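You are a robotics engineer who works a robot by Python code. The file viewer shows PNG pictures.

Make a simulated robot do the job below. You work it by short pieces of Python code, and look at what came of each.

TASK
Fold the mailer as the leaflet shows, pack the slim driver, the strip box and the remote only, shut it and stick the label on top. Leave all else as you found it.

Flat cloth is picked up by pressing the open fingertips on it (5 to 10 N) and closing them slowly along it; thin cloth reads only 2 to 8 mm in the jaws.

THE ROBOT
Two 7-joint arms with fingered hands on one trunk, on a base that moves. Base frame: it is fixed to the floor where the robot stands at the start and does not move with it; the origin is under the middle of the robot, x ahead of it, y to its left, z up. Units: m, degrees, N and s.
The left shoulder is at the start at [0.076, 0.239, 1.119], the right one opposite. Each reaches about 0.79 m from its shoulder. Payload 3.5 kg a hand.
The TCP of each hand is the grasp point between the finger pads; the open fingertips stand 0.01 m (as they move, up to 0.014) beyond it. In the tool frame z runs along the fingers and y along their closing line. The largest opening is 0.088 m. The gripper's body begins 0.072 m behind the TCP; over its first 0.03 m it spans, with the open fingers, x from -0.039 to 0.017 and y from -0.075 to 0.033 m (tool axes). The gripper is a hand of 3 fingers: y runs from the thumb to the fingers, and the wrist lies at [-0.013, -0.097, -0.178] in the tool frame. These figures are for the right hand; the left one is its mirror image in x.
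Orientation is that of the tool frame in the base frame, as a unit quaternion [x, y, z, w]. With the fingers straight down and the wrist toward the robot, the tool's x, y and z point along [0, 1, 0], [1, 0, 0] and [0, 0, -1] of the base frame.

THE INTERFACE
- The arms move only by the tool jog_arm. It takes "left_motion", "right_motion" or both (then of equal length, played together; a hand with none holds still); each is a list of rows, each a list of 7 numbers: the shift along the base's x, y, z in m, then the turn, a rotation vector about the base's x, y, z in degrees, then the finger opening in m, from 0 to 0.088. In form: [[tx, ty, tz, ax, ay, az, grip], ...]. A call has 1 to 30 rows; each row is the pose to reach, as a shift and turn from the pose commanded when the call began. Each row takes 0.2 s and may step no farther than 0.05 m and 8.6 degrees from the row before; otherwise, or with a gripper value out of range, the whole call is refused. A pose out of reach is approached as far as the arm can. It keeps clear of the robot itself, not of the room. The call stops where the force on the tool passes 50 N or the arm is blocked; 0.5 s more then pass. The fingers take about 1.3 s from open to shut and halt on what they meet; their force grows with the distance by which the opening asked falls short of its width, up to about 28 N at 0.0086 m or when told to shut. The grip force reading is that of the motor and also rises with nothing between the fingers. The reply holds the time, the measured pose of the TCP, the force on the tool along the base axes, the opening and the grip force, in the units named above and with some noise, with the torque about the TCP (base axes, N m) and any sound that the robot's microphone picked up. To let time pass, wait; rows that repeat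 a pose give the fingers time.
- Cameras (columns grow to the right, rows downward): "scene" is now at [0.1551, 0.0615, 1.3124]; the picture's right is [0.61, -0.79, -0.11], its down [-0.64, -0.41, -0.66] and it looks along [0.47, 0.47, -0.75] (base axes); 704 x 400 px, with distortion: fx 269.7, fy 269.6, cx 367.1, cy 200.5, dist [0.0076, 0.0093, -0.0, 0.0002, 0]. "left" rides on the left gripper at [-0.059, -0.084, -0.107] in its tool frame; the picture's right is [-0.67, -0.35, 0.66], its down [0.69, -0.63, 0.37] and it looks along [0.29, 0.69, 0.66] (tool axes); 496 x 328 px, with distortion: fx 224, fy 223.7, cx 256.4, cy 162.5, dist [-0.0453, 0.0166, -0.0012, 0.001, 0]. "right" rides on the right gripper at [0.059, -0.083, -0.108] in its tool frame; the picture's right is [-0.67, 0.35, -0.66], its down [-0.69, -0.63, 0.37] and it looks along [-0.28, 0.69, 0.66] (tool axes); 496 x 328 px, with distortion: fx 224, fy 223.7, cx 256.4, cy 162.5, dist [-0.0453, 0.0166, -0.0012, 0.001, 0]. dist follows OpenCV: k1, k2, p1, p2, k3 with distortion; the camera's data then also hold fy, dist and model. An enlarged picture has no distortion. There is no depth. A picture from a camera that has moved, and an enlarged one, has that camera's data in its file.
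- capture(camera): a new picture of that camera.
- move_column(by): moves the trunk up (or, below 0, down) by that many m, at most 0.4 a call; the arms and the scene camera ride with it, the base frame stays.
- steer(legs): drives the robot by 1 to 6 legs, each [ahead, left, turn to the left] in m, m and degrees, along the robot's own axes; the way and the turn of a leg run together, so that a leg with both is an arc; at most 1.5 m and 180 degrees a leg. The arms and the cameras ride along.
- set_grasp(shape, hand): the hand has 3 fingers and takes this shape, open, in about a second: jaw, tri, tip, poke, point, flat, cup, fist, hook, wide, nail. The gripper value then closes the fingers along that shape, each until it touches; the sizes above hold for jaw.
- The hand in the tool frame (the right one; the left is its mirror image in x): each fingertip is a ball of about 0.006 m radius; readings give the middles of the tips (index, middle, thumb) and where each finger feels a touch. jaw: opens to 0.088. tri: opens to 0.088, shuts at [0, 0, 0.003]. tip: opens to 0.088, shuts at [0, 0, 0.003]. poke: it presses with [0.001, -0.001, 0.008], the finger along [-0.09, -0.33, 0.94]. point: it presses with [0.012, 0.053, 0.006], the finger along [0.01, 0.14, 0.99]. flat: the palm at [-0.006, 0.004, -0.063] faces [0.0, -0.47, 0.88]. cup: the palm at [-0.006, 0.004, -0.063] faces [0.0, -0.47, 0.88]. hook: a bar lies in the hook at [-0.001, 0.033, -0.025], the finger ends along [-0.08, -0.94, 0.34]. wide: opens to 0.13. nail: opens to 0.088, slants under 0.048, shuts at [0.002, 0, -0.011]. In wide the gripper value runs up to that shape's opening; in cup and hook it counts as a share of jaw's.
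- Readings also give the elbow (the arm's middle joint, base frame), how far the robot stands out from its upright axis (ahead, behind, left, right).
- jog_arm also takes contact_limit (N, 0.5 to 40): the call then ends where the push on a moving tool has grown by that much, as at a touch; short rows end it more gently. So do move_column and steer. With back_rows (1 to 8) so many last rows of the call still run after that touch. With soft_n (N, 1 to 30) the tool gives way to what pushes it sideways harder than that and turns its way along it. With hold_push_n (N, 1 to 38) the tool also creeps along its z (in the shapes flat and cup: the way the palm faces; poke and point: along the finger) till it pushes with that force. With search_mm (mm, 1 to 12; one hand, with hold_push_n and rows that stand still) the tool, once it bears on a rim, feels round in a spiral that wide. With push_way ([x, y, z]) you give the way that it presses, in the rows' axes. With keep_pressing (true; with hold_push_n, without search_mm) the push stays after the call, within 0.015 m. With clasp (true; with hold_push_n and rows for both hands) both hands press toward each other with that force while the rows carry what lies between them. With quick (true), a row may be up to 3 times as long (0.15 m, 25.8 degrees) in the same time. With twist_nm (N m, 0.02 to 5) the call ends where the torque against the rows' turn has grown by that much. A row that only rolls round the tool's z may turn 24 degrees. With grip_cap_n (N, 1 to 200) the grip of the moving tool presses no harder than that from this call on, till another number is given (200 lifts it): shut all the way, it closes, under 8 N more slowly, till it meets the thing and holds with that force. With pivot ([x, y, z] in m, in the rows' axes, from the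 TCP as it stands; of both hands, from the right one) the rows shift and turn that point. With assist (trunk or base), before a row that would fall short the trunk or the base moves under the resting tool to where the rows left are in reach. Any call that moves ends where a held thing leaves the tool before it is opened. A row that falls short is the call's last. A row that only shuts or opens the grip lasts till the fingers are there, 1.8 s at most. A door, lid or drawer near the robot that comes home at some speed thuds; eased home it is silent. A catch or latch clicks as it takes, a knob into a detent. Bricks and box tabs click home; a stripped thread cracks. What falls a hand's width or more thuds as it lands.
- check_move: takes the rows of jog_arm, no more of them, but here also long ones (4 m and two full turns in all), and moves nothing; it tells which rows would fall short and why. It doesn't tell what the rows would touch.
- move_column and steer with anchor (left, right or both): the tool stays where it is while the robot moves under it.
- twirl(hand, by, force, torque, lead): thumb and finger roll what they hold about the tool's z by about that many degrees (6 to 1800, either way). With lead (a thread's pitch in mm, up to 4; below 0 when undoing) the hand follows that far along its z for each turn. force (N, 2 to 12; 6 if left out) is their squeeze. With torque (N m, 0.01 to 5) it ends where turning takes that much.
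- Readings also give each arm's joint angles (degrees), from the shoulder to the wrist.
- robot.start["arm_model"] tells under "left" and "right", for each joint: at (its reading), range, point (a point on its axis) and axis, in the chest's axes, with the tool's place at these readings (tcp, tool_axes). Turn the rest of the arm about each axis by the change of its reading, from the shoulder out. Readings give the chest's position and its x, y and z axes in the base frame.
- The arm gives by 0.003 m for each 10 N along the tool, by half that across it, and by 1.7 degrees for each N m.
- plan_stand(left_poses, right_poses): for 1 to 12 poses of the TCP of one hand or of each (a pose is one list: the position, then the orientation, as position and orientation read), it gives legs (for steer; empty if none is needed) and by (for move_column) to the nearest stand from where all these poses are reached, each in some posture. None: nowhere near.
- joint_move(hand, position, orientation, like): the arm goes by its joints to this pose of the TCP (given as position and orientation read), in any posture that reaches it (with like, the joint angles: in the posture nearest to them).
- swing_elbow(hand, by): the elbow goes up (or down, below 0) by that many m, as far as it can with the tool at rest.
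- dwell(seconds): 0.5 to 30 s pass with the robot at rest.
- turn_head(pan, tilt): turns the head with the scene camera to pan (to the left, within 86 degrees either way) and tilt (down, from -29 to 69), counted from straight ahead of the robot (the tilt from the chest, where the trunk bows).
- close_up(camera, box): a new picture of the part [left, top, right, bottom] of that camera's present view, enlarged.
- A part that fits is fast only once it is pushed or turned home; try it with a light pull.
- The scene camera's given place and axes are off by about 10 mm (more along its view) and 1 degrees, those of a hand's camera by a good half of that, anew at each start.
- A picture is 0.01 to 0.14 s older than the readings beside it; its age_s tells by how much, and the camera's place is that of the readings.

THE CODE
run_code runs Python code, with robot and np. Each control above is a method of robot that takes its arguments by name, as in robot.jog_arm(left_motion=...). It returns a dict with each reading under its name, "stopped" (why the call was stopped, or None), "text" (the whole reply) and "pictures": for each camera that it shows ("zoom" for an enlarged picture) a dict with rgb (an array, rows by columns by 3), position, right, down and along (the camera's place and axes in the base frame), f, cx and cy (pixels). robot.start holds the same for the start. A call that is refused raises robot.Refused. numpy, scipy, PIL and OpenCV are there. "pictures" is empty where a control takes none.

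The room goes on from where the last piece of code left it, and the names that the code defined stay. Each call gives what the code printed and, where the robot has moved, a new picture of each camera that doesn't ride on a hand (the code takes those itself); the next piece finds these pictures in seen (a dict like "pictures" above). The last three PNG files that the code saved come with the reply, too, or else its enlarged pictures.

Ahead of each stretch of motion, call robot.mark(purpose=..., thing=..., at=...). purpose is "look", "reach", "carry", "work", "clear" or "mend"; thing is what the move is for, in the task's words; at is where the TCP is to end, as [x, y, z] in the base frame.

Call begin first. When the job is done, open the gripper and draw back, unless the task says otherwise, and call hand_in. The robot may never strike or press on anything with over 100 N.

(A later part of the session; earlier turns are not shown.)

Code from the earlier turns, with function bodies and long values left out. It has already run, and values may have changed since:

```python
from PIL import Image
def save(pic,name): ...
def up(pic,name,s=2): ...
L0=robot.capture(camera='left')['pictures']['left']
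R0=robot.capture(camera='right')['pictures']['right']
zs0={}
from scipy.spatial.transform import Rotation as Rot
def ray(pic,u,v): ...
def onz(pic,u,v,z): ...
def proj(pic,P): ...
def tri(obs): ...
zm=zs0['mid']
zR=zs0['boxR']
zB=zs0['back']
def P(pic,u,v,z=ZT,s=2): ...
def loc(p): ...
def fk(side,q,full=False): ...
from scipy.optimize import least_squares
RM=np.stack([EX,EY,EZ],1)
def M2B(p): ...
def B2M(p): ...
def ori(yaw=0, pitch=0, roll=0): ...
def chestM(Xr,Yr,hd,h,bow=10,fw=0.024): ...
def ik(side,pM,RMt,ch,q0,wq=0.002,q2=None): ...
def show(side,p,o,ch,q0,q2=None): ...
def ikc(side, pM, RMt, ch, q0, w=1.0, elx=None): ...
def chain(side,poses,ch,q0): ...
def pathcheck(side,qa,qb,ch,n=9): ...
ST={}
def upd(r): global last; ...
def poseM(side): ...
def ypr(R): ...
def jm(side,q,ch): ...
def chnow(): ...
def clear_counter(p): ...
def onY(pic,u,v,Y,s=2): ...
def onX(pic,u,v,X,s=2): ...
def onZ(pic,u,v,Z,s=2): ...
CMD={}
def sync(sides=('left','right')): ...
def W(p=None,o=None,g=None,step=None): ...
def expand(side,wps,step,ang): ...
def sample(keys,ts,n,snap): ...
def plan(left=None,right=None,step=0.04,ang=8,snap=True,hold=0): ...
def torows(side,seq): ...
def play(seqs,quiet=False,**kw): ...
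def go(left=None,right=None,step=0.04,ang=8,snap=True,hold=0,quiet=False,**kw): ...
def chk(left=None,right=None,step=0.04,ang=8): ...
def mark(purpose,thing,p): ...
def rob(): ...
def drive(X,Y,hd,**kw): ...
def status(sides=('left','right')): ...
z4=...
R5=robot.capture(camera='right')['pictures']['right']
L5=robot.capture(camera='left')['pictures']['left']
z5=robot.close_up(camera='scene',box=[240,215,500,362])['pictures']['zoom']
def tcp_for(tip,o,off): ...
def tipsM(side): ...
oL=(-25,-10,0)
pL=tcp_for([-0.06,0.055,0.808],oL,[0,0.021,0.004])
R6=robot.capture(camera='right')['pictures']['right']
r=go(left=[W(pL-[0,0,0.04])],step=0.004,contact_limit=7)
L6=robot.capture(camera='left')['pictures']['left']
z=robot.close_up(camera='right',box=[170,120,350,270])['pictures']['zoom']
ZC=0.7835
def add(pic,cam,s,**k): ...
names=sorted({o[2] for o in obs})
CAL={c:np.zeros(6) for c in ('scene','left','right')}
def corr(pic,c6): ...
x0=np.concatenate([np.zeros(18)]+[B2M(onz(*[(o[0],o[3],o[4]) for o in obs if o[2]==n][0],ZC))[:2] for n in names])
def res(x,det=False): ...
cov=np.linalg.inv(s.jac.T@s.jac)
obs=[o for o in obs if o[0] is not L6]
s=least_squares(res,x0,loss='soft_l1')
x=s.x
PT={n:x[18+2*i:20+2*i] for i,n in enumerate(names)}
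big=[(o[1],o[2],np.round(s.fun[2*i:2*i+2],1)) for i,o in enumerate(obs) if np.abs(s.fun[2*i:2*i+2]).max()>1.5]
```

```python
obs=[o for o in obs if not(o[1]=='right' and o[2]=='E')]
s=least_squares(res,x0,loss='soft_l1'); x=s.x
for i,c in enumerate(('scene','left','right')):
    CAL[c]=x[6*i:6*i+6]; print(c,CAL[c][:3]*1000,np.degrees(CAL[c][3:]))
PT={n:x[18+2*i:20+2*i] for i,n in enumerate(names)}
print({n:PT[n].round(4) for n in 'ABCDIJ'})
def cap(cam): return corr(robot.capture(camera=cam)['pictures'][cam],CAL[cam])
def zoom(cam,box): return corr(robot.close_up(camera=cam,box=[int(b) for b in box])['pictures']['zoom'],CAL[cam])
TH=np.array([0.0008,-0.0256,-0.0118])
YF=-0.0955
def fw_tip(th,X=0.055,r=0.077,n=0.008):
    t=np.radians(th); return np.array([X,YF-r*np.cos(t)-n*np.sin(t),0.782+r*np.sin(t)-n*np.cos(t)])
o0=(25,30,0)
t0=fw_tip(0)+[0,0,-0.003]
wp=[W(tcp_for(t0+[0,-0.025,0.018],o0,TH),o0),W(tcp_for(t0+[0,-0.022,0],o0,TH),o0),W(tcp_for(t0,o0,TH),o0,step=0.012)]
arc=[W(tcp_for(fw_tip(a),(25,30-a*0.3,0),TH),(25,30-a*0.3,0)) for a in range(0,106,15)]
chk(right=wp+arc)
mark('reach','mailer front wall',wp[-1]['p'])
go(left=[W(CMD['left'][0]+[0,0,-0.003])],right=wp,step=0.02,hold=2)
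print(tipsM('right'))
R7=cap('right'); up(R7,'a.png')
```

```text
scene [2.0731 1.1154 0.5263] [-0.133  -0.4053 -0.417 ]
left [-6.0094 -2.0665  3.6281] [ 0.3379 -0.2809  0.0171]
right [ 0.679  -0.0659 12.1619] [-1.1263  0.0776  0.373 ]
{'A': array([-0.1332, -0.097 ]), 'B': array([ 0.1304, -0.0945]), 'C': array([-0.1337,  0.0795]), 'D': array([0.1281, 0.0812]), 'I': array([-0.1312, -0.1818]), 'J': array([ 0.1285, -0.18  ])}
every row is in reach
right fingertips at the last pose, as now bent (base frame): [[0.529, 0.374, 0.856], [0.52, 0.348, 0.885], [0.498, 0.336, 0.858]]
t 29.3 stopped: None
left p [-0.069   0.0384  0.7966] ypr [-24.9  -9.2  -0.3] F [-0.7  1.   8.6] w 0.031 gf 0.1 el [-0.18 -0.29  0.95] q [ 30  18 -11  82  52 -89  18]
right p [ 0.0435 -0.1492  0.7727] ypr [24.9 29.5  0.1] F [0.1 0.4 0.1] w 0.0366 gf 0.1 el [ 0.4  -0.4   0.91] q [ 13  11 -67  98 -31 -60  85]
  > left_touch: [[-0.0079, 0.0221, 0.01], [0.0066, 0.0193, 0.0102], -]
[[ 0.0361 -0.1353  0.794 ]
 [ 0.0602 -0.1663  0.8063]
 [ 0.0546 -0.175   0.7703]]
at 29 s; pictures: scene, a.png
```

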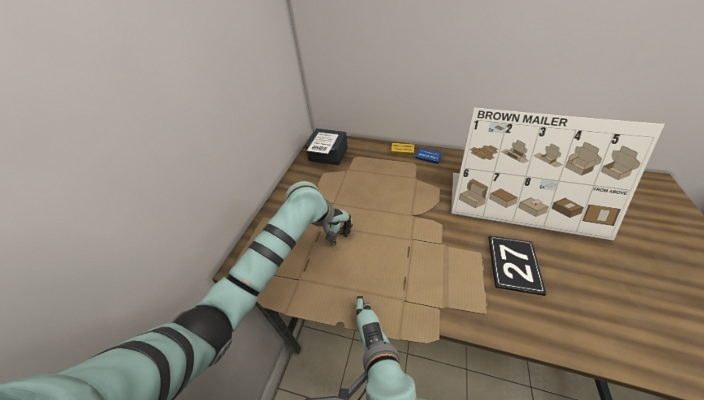

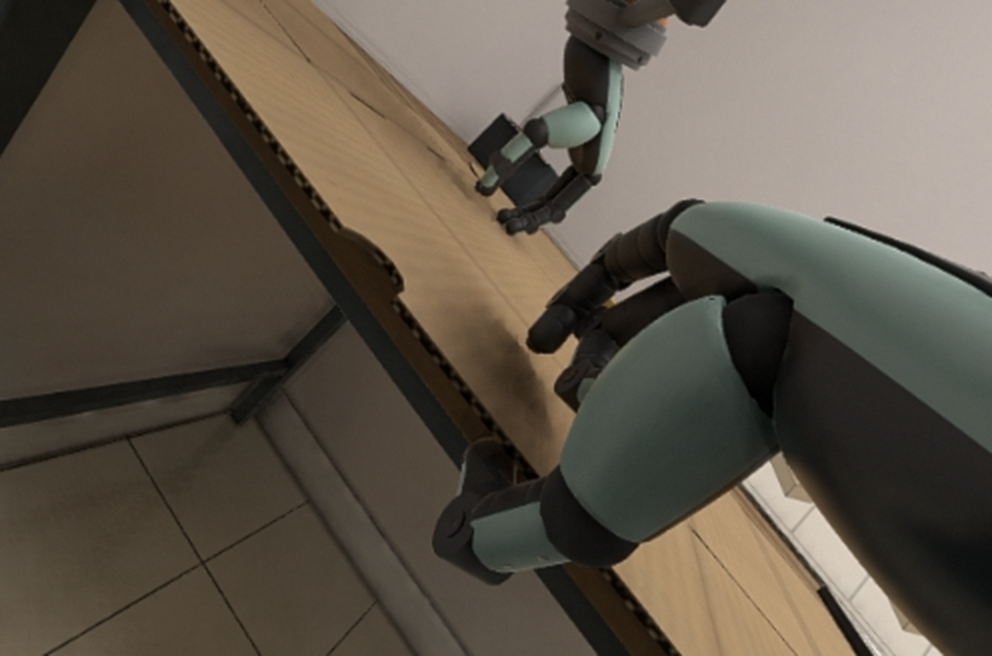

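```python
arc=[W(tcp_for(fw_tip(a,r=0.074),(25,30-a*0.3,0),TH),(25,30-a*0.3,0)) for a in range(0,106,15)]
mark('work','mailer front wall',arc[-1]['p'])
go(right=arc,step=0.011,hold=3); status(['left'])
print(tipsM('right'))
R8=cap('right'); up(R8,'a.png')
z8=zoom('scene',[240,215,500,362]); up(z8,'b.png')
```

```text
t 33.4 stopped: None
right p [ 0.0441 -0.0653  0.842 ] ypr [25.2 -1.7 -0. ] F [ 0.1 -2.7 -1. ] w 0.0358 gf 0.0 el [ 0.34 -0.28  0.95] q [ 36   2 -47  93  34 -97  64]
  > left_touch: [[-0.0077, 0.0231, 0.01], -, -]
  > right_touch: [-, -, [-0.0023, -0.0193, -0.007]]
t 33.4 stopped: None
left p [-0.0673  0.039   0.797 ] ypr [-24.8  -9.1  -0.1] F [0.4 3.9 8.8] w 0.0308 gf 0.0 el [-0.18 -0.3   0.96] q [ 30  18 -11  82  52 -89  18]
  > left_touch: [[-0.0077, 0.0231, 0.01], -, -]
  > right_touch: [-, -, [-0.0023, -0.0193, -0.007]]
[[ 0.0329 -0.0435  0.8521]
 [ 0.0521 -0.0635  0.8824]
 [ 0.0542 -0.0884  0.8546]]
at 33 s; pictures: scene, a.png, b.png
```

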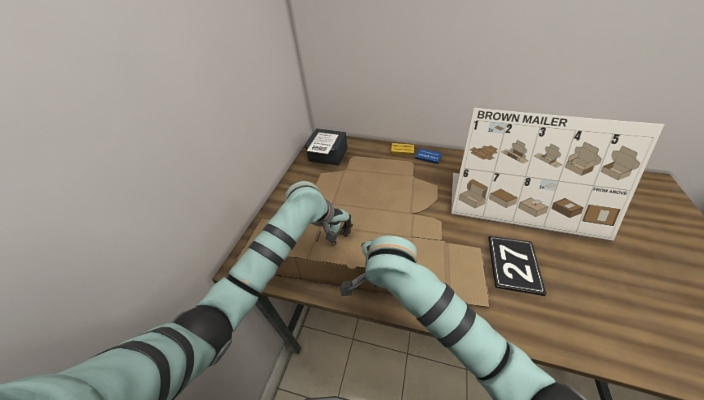

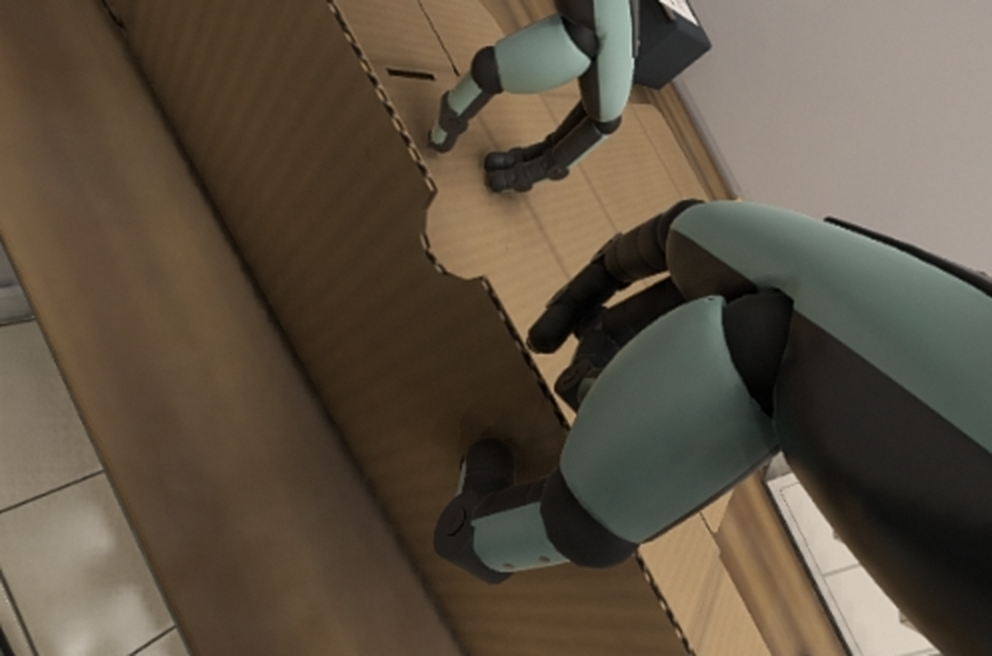

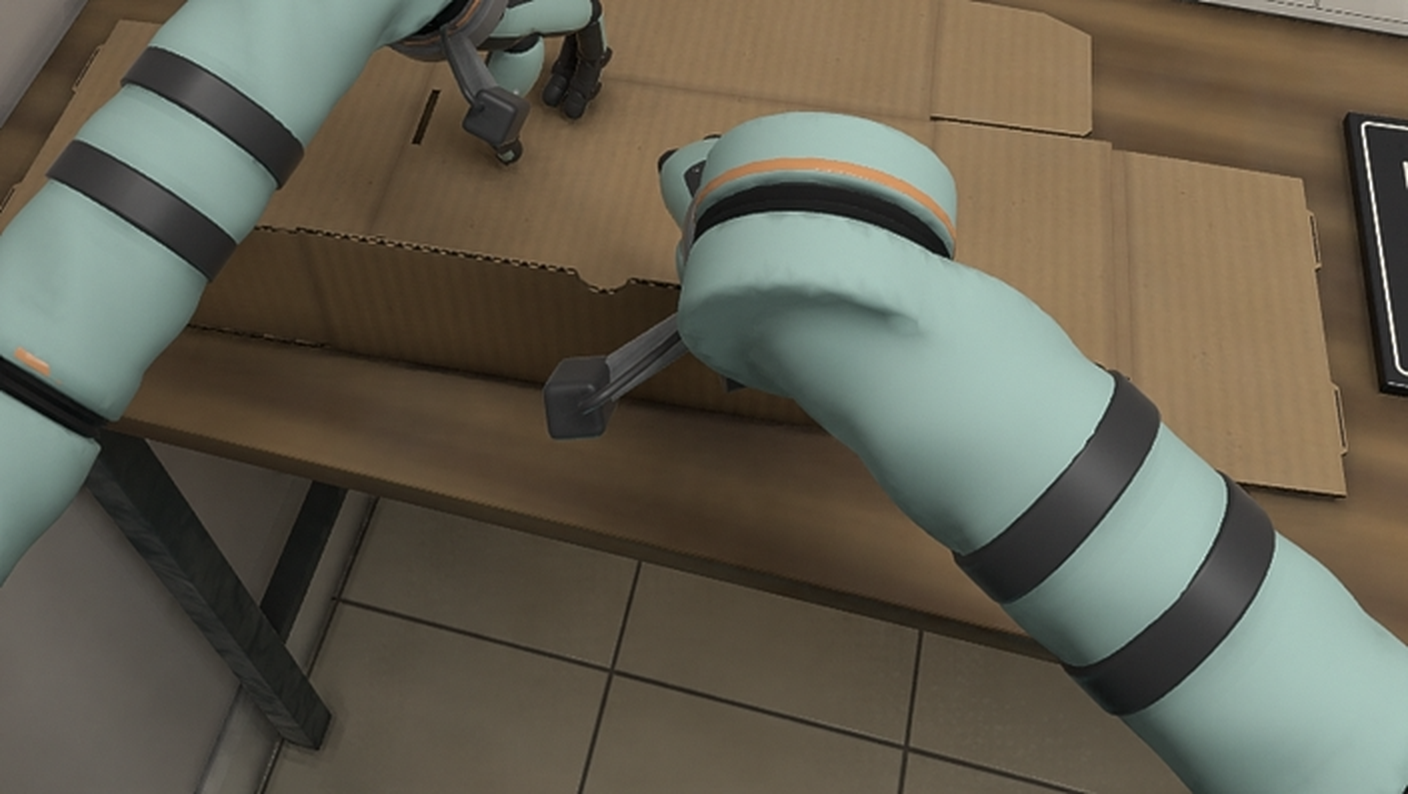

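```python
cS=lambda p: corr(p,CAL['scene'])
c0=(PT['A']+PT['B']+PT['C']+PT['D'])/4
v=(PT['B']-PT['A']+PT['D']-PT['C']+PT['F']-PT['A']-[0,0.0065]); ya=np.arctan2(v[1],v[0]); print(c0,np.degrees(ya))
def bl(pic,u,v,s=2):
    p=onZ(cS(pic),u,v,ZC,s)[:2]-c0; c,sn=np.cos(ya),np.sin(ya); return np.array([c*p[0]+sn*p[1],-sn*p[0]+c*p[1]]).round(4)
for n,(u,v) in dict(wallTopF=(1105,504),wallTopB=(1112,161),stripF=(1108,498),strip2F=(1124,500),strip2B=(1130,172),endF=(1333,533),endB=(1306,205),tabF1=(1338,490),tabF2=(1333,420),tabB1=(1321,297),tabB2=(1317,240),earB_root=(932,128),earB1=(1087,152),earB2=(1094,147),earB3=(1096,52),earB4=(1049,28),earB5=(945,10),FearL0=(312,346),FearL1=(160,323),FearL2=(149,328),FearL3=(85,459),FearL4=(124,497),FearL5=(248,534),I=(244,538),J=(862,675),n1=(515,598),n2=(567,611),E=(543,578)).items(): print(n,bl(z5,u,v))
up(zs0['back'],'a.png')
```

```text
[-0.0021 -0.0077] 0.5585528614046091
wallTopF [ 0.2203 -0.0867]
wallTopB [0.2207 0.0884]
stripF [ 0.2215 -0.0839]
strip2F [ 0.2281 -0.0834]
strip2B [0.2295 0.0835]
endF [ 0.3126 -0.08  ]
endB [0.3133 0.081 ]
tabF1 [ 0.3162 -0.061 ]
tabF2 [ 0.3167 -0.0295]
tabB1 [0.3164 0.031 ]
tabB2 [0.3169 0.0619]
earB_root [0.1306 0.0908]
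earB1 [0.2083 0.0914]
earB2 [0.2117 0.0952]
earB3 [0.2113 0.157 ]
earB4 [0.1862 0.1687]
earB5 [0.13   0.1705]
FearL0 [-0.1356 -0.086 ]
FearL1 [-0.2096 -0.0893]
FearL2 [-0.2135 -0.0927]
FearL3 [-0.2126 -0.1558]
FearL4 [-0.1881 -0.1677]
FearL5 [-0.1296 -0.1715]
I [-0.1306 -0.1734]
J [ 0.1289 -0.1736]
n1 [-0.0124 -0.1735]
n2 [ 0.0096 -0.174 ]
E [-0.0034 -0.1636]
at 33 s; pictures: a.png
```

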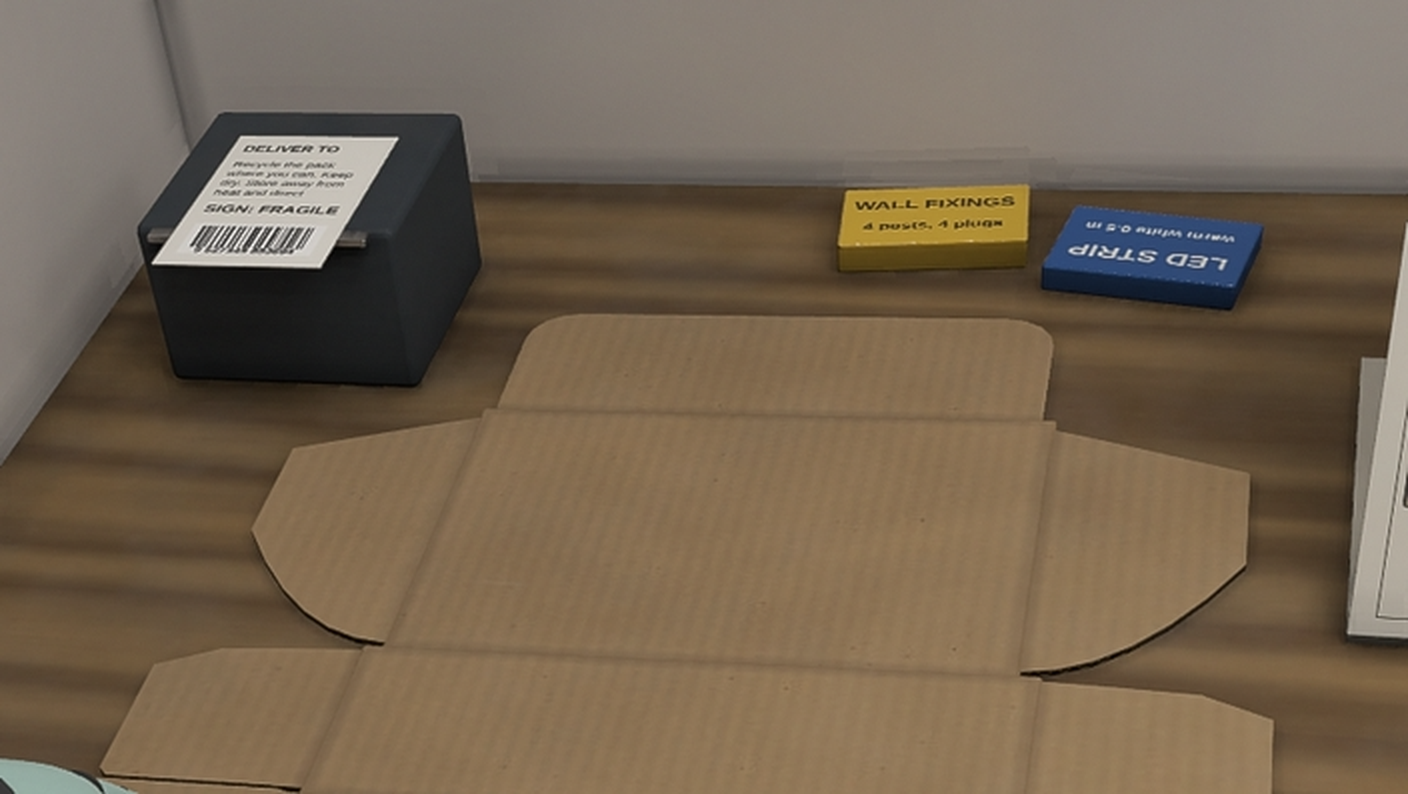

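```python
for n,(u,v) in dict(bwTL=(362,647),bwTR=(1042,679),lidBL=(383,643),lidBR=(1022,673),lidTL=(484,409),lidTR=(1056,422),tuckL=(498,409),tuckR=(1044,421),tL1=(527,337),tL2=(575,314),tR2=(1010,319),tR1=(1053,345),w0=(1056,432),w1=(1249,473),w2=(1246,566),w3=(1170,626),w4=(1090,663),wl0=(478,419),wl1=(293,449),wl2=(252,527),wl3=(290,598),wl4=(335,631)).items(): print(n,bl(zB,u,v))
```

```text
bwTL [-0.1306  0.1728]
bwTR [0.1302 0.1734]
lidBL [-0.1229  0.1759]
lidBR [0.1227 0.1763]
lidTL [-0.1225  0.3425]
lidTR [0.1226 0.343 ]
tuckL [-0.1162  0.3427]
tuckR [0.1177 0.3435]
tL1 [-0.1168  0.4021]
tL2 [-0.0988  0.4225]
tR2 [0.0968 0.4234]
tR1 [0.1169 0.4026]
w0 [0.1231 0.3355]
w1 [0.2    0.3098]
w2 [0.2003 0.2476]
w3 [0.174  0.2083]
w4 [0.1466 0.1841]
wl0 [-0.1232  0.3345]
wl1 [-0.2001  0.3075]
wl2 [-0.2005  0.2492]
wl3 [-0.1693  0.2019]
wl4 [-0.1444  0.182 ]
at 33 s; pictures: none, as the robot has not moved
```

```python
from PIL import ImageDraw
A_,B_=0.131,0.0878
def mir(poly,sx=1,sy=1): return [(x*sx,y*sy) for x,y in poly]
ear=[(0.130,0.0905),(0.208,0.091),(0.212,0.095),(0.212,0.157),(0.187,0.169),(0.130,0.1705)]
wing=[(0.1227,0.176),(0.1455,0.183),(0.172,0.205),(0.2,0.248),(0.2,0.309),(0.1227,0.335)]
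rect=lambda x0,x1,y0,y1:[(x0,y0),(x1,y0),(x1,y1),(x0,y1)]
# name: parent, hinge point (flat), outward direction (flat), polygon
PAN={'base':(None,None,None,rect(-A_,A_,-B_,B_)),
'fw':('base',(0,-B_),(0,-1),[(-.13,-B_),(.13,-B_),(.13,-.1735),(.011,-.1735),(0,-.1635),(-.011,-.1735),(-.13,-.1735)]),
'bw':('base',(0,B_),(0,1),rect(-.13,.13,B_,.174)),
'lid':('bw',(0,.174),(0,1),rect(-.1227,.1227,.174,.343)),
'tuck':('lid',(0,.343),(0,1),[(-.117,.343),(.117,.343),(.117,.402),(.111,.417),(.098,.423),(-.098,.423),(-.111,.417),(-.117,.402)])}
for nm,sx in (('L',-1),('R',1)):
    PAN['w'+nm]=('lid',(.1227*sx,0),(sx,0),mir(wing,sx))
    PAN['eF'+nm]=('fw',(.13*sx,0),(sx,0),mir(ear,sx,-1))
    PAN['eB'+nm]=('bw',(.13*sx,0),(sx,0),mir(ear,sx))
    PAN['s'+nm]=('base',(A_*sx,0),(sx,0),mir(rect(A_,.2205,-.0875,.0875),sx))
    PAN['t'+nm]=('s'+nm,(.2205*sx,0),(sx,0),mir(rect(.2205,.2285,-.0835,.0835),sx))
    PAN['i'+nm]=('t'+nm,(.2285*sx,0),(sx,0),mir([(.2285,-.0835),(.313,-.0805),(.313,-.061),(.3165,-.061),(.3165,-.03),(.313,-.03),(.313,.03),(.3165,.03),(.3165,.061),(.313,.061),(.313,.0805),(.2285,.0835)],sx))
BX=dict(x=c0[0],y=c0[1],yaw=np.degrees(ya),z=0.782,rx=0.,ry=0.,**{k:0. for k in PAN if k!='base'})
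def frame(nm,S=None):
    S=S or BX
    par,h,d,_=PAN[nm]
    if par is None: return Rot.from_euler('ZYX',[S['yaw'],S['ry'],S['rx']],degrees=True).as_matrix(),np.array([S['x'],S['y'],S['z']])
    R,t=frame(par,S); h=np.array([*h,0.]); ax=np.cross([*d,0],[0,0,1.])
    Rh=Rot.from_rotvec(ax*np.radians(S[nm])).as_matrix()
    return R@Rh, t+R@(h-Rh@h)
def pw(nm,x,y,n=0.,S=None):
    R,t=frame(nm,S); return R@np.array([x,y,n])+t
def pM(pic,Pm): return proj(pic,np.array([M2B(p) for p in np.atleast_2d(Pm)]))
def overlay(pic,name,s=2,S=None,pans=None,extra=None):
    im=Image.fromarray(np.asarray(pic['rgb']).astype('uint8')); im=im.resize((im.width*s,im.height*s),Image.LANCZOS); dr=ImageDraw.Draw(im)
    def line(a,b,col):
        Pm=np.array([a+(b-a)*t for t in np.linspace(0,1,8)])
        Pb=np.array([M2B(p) for p in Pm])-pic['position']; zz=Pb@pic['along']
        ok=(zz>0.02)&(np.linalg.norm(Pb,axis=1)<2.2*zz)
        uv=(pM(pic,Pm)+.5)*s-.5
        for i in range(7):
            if ok[i] and ok[i+1]: dr.line([*uv[i],*uv[i+1]],fill=col,width=1)
    for nm in (pans or PAN):
        pl=[pw(nm,x,y,0,S) for x,y in PAN[nm][3]]
        for a,b in zip(pl,pl[1:]+pl[:1]): line(a,b,(0,255,255))
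    for x_ in (-.127,.127):
        for y0,y1 in ((-.0635,-.029),(.029,.0635)): line(pw('base',x_,y0,.0015,S),pw('base',x_,y1,.0015,S),(255,0,255))
    for p in (extra if extra is not None else []):
        u,v=(pM(pic,p)[0]+.5)*s-.5; dr.ellipse([u-3,v-3,u+3,v+3],outline=(255,0,0))
    im.save(name)
def fit(ob,free,s=2,apply=True):
    # ob: (pic,panel,(x,y[,n]),(u,v))
    def f(x):
        S=dict(BX); S.update({k:(v/1000 if k in 'xyz' else v) for k,v in zip(free,x)}); e=[]
        for pic,nm,xy,uv in ob:
            p=pw(nm,*xy,S=S); dist=np.linalg.norm(M2B(p)-pic['position'])
            e+=list((pM(pic,p)[0]-((np.array(uv)+.5)/s-.5))/pic['f']*dist*1000)
        return np.array(e+list((x-xi)*0.01))
    xi=np.array([BX[k]*(1000 if k in 'xyz' else 1) for k in free])
    r=least_squares(f,xi,loss='soft_l1',f_scale=2)
    out={k:(v/1000 if k in 'xyz' else v) for k,v in zip(free,r.x)}
    print({k:round(float(v),4) for k,v in out.items()},'res mm',r.fun[:2*len(ob)].round(1))
    if apply: BX.update(out)
BX['fw']=100
T=.0015
fit([(z8,'iR',(.313,-.0805,T),(1346,493)),(z8,'iR',(.313,.0805,T),(1302,179)),(z8,'sR',(.2205,.0875,T),(1111,144)),(z8,'base',(-.127,.0635,T),(437,90)),(z8,'base',(-.127,.029,T),(417,143)),
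 (z8,'fw',(-.13,-.1735),(298,231)),(z8,'fw',(-.011,-.1735),(573,270)),(z8,'fw',(.011,-.1735),(630,281)),(R8,'fw',(-.011,-.1735),(433,190)),(R8,'fw',(.011,-.1735),(485,280))],['x','y','yaw','fw'])
overlay(z8,'a.png'); overlay(R8,'b.png',extra=list(tipsM('left'))+list(tipsM('right')))
```

```text
{'x': -0.001, 'y': -0.0008, 'yaw': 2.2759, 'fw': 97.8833} res mm [-4.   2.9 -1.8  0.2 -1.7 -1.1 -0.5 -1.1 -0.4 -0.9  2.6 -0.3  2.   1.2
  0.  -0.   0.9  4.9 -1.2  2. ]
at 33 s; pictures: a.png, b.png
```

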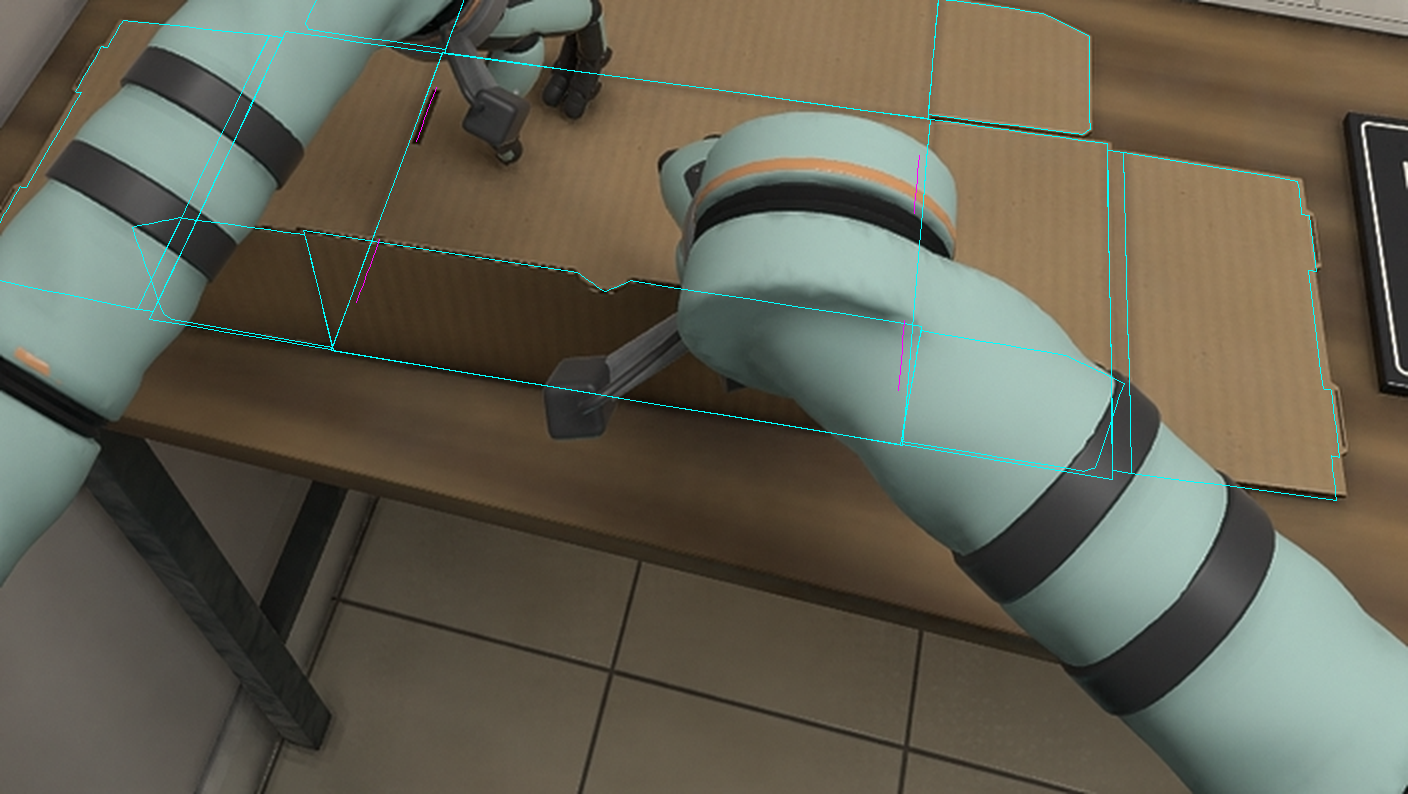

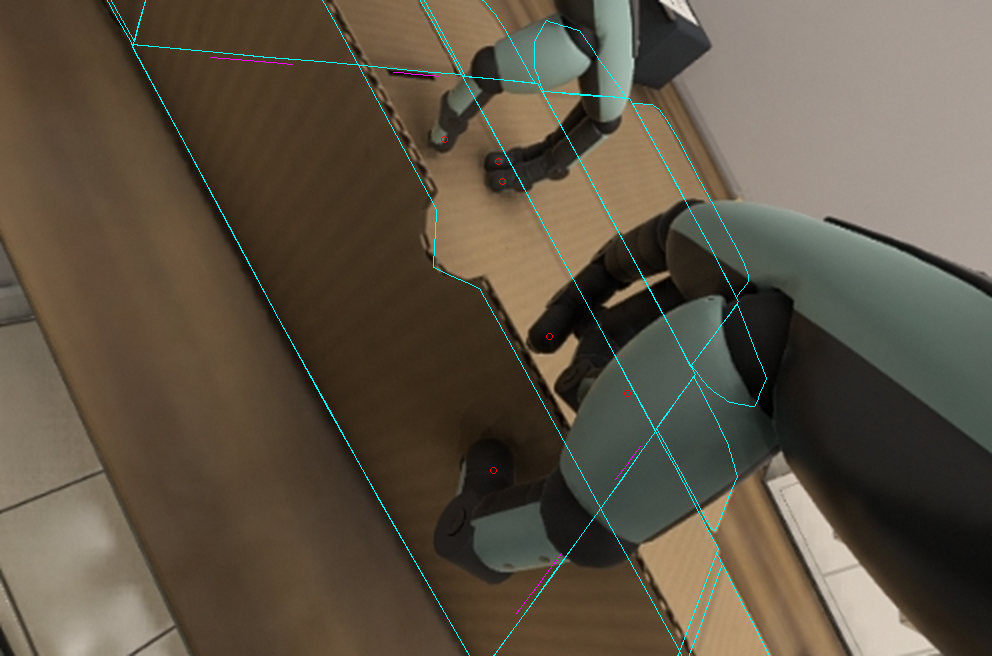

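```python
def ptip(nm,x,y,n,**ang):
    S=dict(BX); S.update(ang); return pw(nm,x,y,n,S)
o=(25,5,0)
mark('work','mailer front wall',tcp_for(ptip('fw',0.052,-B_-0.074,-0.008,fw=62),o,TH))
go(right=[W(tcp_for(ptip('fw',0.052,-B_-0.074,-0.008,fw=a),o,TH+[0,-.003,0]),o,0.044) for a in (85,72,62)],step=0.012,hold=3); status(['left'])
print(tipsM('right'),ST['right_fingertips'])
R9=cap('right'); z9=zoom('scene',[240,215,500,362]); up(z9,'a.png'); up(R9,'b.png')
```

```text
t 35.6 stopped: None
right p [ 0.0445 -0.1019  0.8346] ypr [25.3  4.5  0. ] F [-0.7 -0.2  0.5] w 0.044 gf 0.0 el [ 0.36 -0.31  0.94] q [ 30   5 -54 102  24 -94  70]
  > left_touch: [[-0.0076, 0.02, 0.009], [0.0058, 0.0202, 0.01], -]
t 35.6 stopped: None
left p [-0.0671  0.0384  0.7953] ypr [-24.9  -9.4  -0.3] F [0.6 0.1 6.8] w 0.0313 gf 0.1 el [-0.18 -0.29  0.95] q [ 30  18 -11  82  52 -89  18]
  > left_touch: [[-0.0076, 0.02, 0.009], [0.0058, 0.0202, 0.01], -]
[[ 0.0332 -0.0784  0.8476]
 [ 0.0542 -0.1041  0.8745]
 [ 0.0574 -0.1291  0.8433]] [[0.0001, 0.027, -0.0109], [-0.0079, -0.003, -0.0403], [-0.0001, -0.0293, -0.011]]
at 36 s; pictures: scene, a.png, b.png
```

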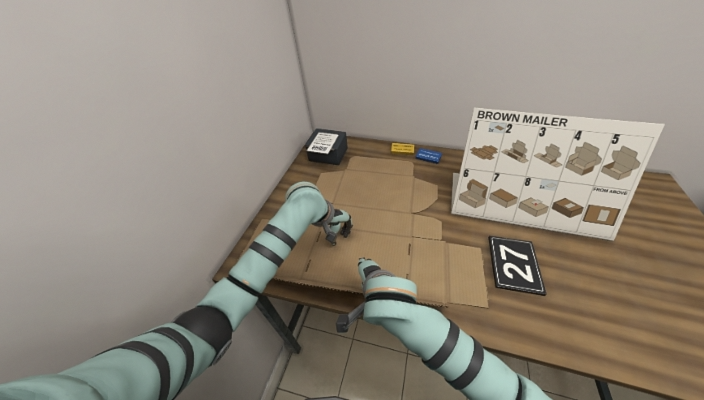

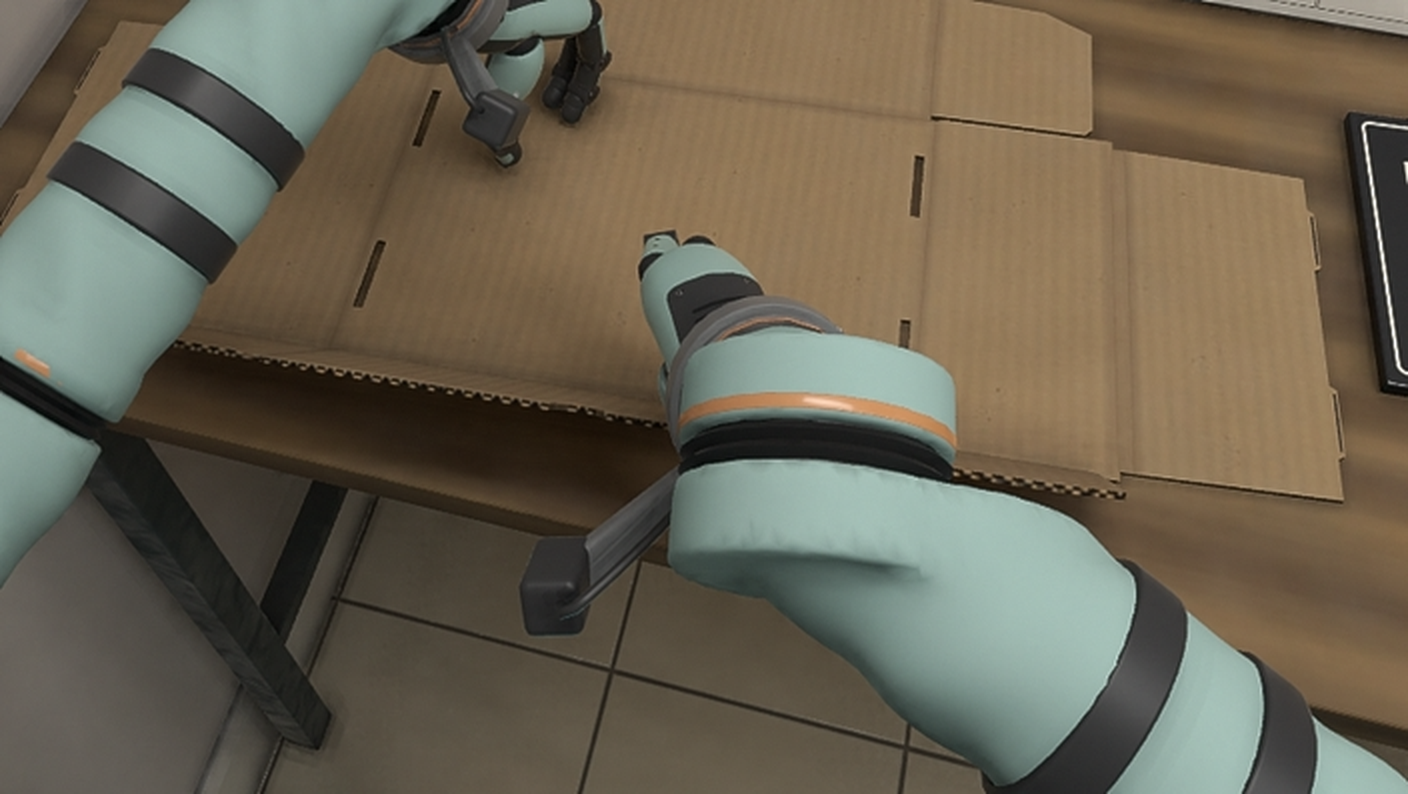

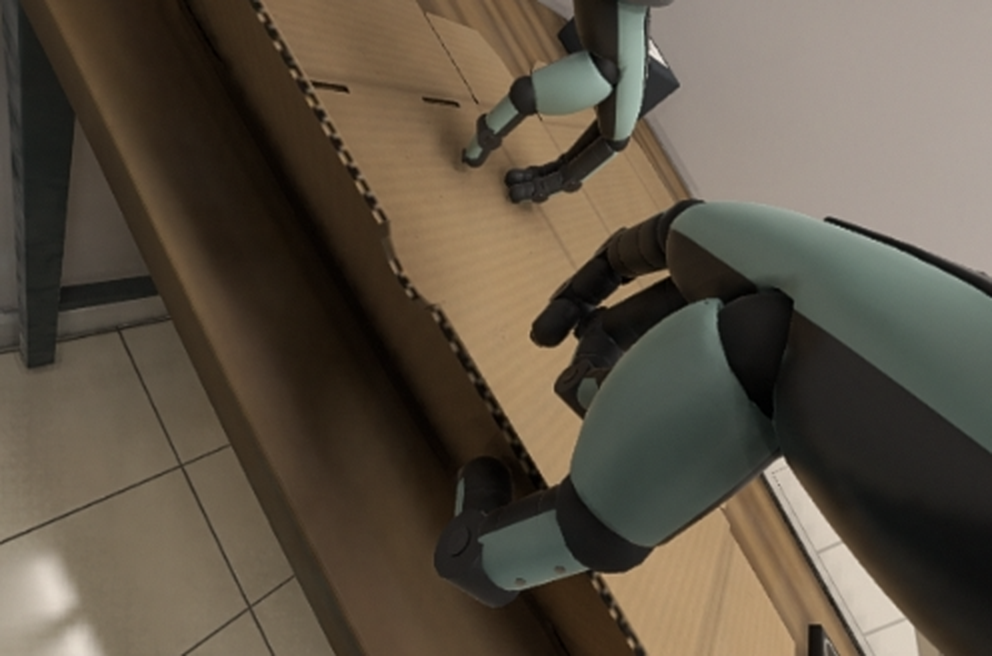

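```python
BX['fw']=62
fit([(z9,'iR',(.313,-.0805,T),(1342,500)),(z9,'iR',(.313,.0805,T),(1303,179)),(z9,'sR',(.2205,.0875,T),(1111,144)),(z9,'base',(-.127,.0635,T),(437,90)),(z9,'base',(-.127,.029,T),(417,145)),(z9,'base',(-.127,-.029,T),(381,241)),(z9,'base',(-.127,-.0635,T),(358,306)),(z9,'base',(.127,.0635,T),(919,156)),(z9,'base',(.127,.029,T),(915,217)),
 (z9,'fw',(-.011,-.1735),(530,404)),(z9,'fw',(.011,-.1735),(585,413)),(R9,'fw',(-.011,-.1735),(385,222)),(R9,'fw',(.011,-.1735),(433,307))],['x','y','yaw','fw'])
overlay(z9,'a.png'); overlay(R9,'b.png',extra=list(tipsM('left'))+list(tipsM('right')))
R_,t_=frame('fw'); print('thumb in wall frame',R_.T@(tipsM('right')[2]-t_))
print(last['text'])
```

```text
{'x': -0.0009, 'y': -0.002, 'yaw': 2.2106, 'fw': 61.8901} res mm [-1.4  1.3 -1.5  1.5 -1.1  0.  -0.5 -0.5 -0.5 -1.2 -0.7 -0.1 -1.  -0.8
  0.5  0.6 -0.1 -0.7  7.7  0.2  7.6  0.3  0.2  1.1  0.4  0.9]
thumb in wall frame [ 0.0534 -0.1614 -0.0077]
time_s: 35.6
left_position: [0.5567, 0.4988, 0.7953]
left_orientation: [0.702, 0.708, -0.06, -0.056]
left_force: [0.3, -0.5, 6.8]
left_mean force: [1.87, 0.03, 6.08]
left_moment: [-0.05, -0.1, 0.0]
left_width: 0.0313
left_gripper_force: 0.1
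left_shape: jaw
left_fingertips: [[-0.0057, 0.0199, 0.0027], [0.0085, 0.0208, 0.0029], [0.0006, -0.0222, 0.0031]]
left_touch: [[-0.0076, 0.02, 0.009], [0.0058, 0.0202, 0.01], -]
left_joint angles: [29.6, 17.5, -11.1, 82.1, 52.5, -89.2, 18.2]
left_elbow: [0.2071, 0.4594, 0.953]
right_position: [0.4777, 0.3379, 0.8346]
right_orientation: [0.336, 0.941, 0.037, 0.013]
right_force: [-0.5, 0.5, 0.5]
right_mean force: [-0.35, 0.19, 0.05]
right_moment: [0.01, -0.03, -0.03]
right_width: 0.044
right_gripper_force: 0.0
right_shape: nail
right_fingertips: [[0.0001, 0.027, -0.0109], [-0.0079, -0.003, -0.0403], [-0.0001, -0.0293, -0.011]]
right_joint angles: [29.6, 5.2, -54.3, 102.1, 24.4, -93.5, 69.5]
right_elbow: [0.4236, -0.0406, 0.9359]
right joints allow a turn about the tool's z of: [20.0, -290.0]
trunk travel left (down, up): [-0.281, 0.173]
robot x, y, heading: [0.1638, 0.0979, 25.4]
stands out: [0.587, 0.252, 0.376, 0.306]
chest position: [0.1591, 0.0927, 1.2065]
chest axes: [[0.8993, 0.4294, -0.0823], [-0.4309, 0.9024, -0.0004], [0.0741, 0.0358, 0.9966]]
head pan, tilt: [11.9, 42.0]
stops so far: 3
at 36 s; pictures: a.png, b.png
```

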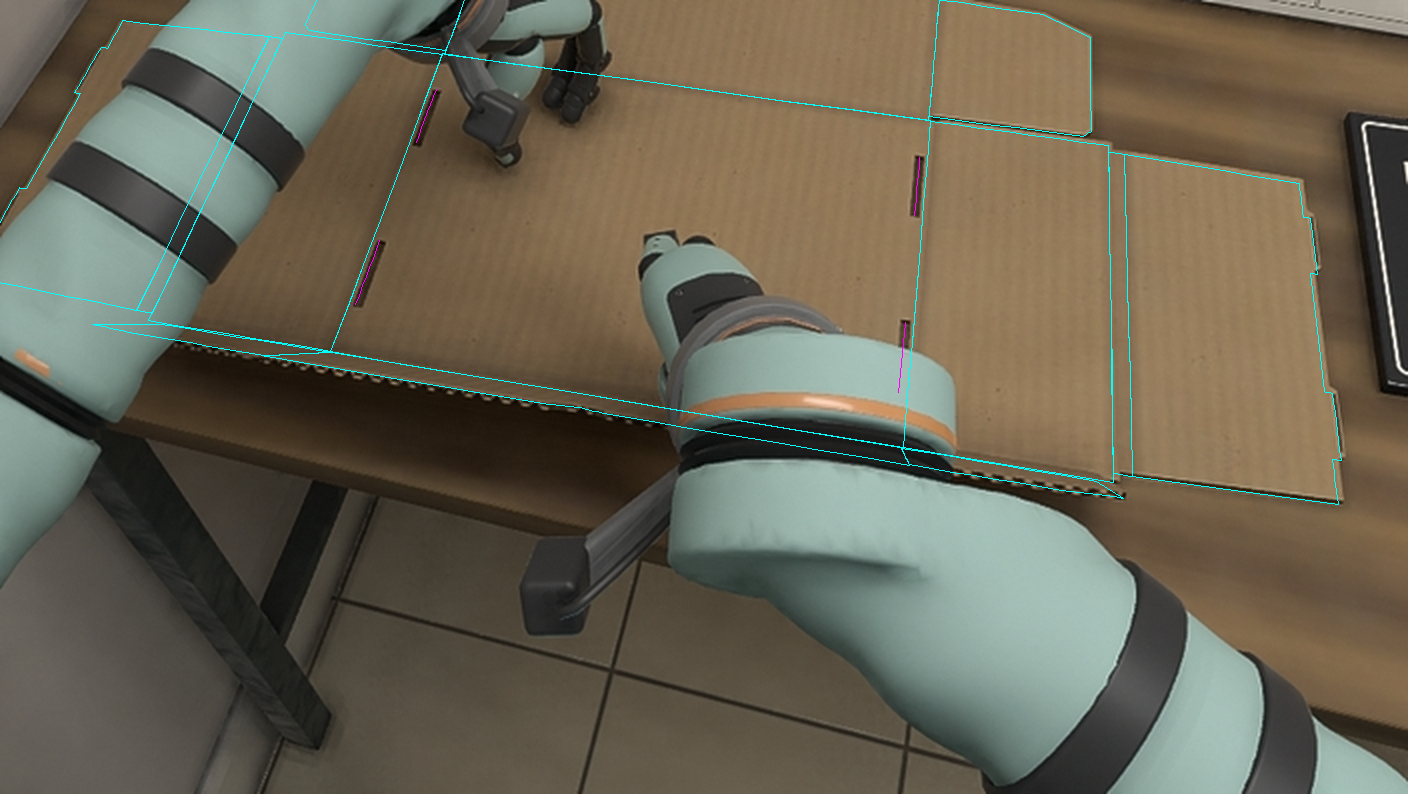

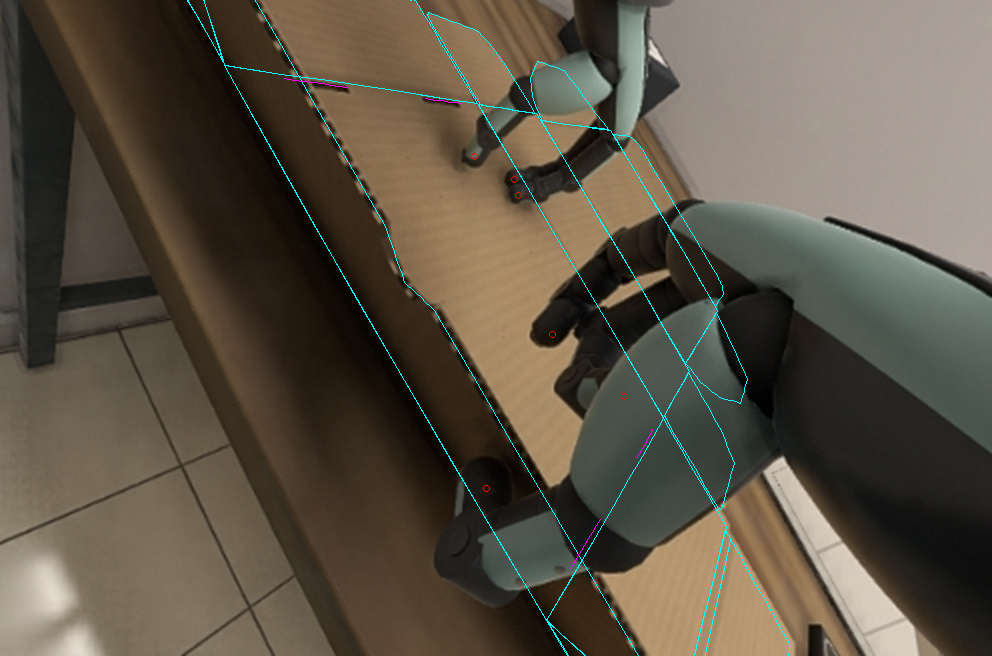

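```python
TH2=np.array([0,-0.0293,-0.011])
def fwp(a,X=0.035):
    o=(25,5-(a-62)*0.25,0); return W(tcp_for(ptip('fw',X,-B_-0.073,-0.0075,fw=a),o,TH2),o)
mark('work','mailer front wall',fwp(137)['p'])
go(left=[W(CMD['left'][0]+[0,0,-0.0015])],right=[fwp(64,0.045),fwp(75,0.04)]+[fwp(a) for a in (90,105,120,137)],step=0.012,hold=3); status(['left'])
print(RM.T@np.array(ST['right_mean force']),tipsM('right'))
R10=cap('right'); z10=zoom('scene',[240,215,500,362])
go(right=[fwp(a) for a in (120,100,80)],step=0.015,hold=3)
print(RM.T@np.array(ST['right_mean force']),tipsM('right'))
R11=cap('right'); z11=zoom('scene',[240,215,500,362]); up(z10,'a.png'); up(z11,'b.png'); up(R11,'c.png')
```

```text
t 38.4 stopped: None
left p [-0.0683  0.037   0.7968] ypr [-24.9  -9.2  -0.1] F [-1.2  0.1 10.2] w 0.0304 gf 0.1 el [-0.18 -0.29  0.96] q [ 30  18 -11  82  52 -89  18]
right p [ 0.0234 -0.0186  0.8187] ypr [ 25.1 -14.1   0.1] F [ 0.3 -5.2  2.3] w 0.0438 gf 0.1 el [ 0.3  -0.22  1.01] q [ 53  -3 -47  64  49 -91  62]
  > left_touch: [[-0.0083, 0.0227, 0.0102], -, -]
  > right_touch: [-, -, [-0.0015, -0.026, -0.0041]]
t 38.4 stopped: None
left p [-0.0683  0.037   0.7968] ypr [-24.9  -9.2  -0.1] F [-1.2  0.1 10.2] w 0.0304 gf 0.1 el [-0.18 -0.29  0.96] q [ 30  18 -11  82  52 -89  18]
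  > left_touch: [[-0.0083, 0.0227, 0.0102], -, -]
  > right_touch: [-, -, [-0.0015, -0.026, -0.0041]]
[ 0.8429 -4.8493  2.66  ] [[ 0.011   0.0075  0.8227]
 [ 0.0276 -0.0089  0.8585]
 [ 0.0344 -0.0418  0.8365]]
t 40.5 stopped: None
right p [ 0.0266 -0.0834  0.8403] ypr [25.1  0.2 -0.2] F [-0.1 -0.4  0.3] w 0.0434 gf 0.0 el [ 0.35 -0.27  0.96] q [ 40   4 -56  94  34 -96  75]
  > left_touch: [[-0.0083, 0.0217, 0.0098], [0.0052, 0.02, 0.01], -]
[ 0.1406 -0.3102  0.1   ] [[ 0.015  -0.059   0.8513]
 [ 0.035  -0.0829  0.8806]
 [ 0.0382 -0.1096  0.8528]]
at 41 s; pictures: scene, a.png, b.png, c.png
```

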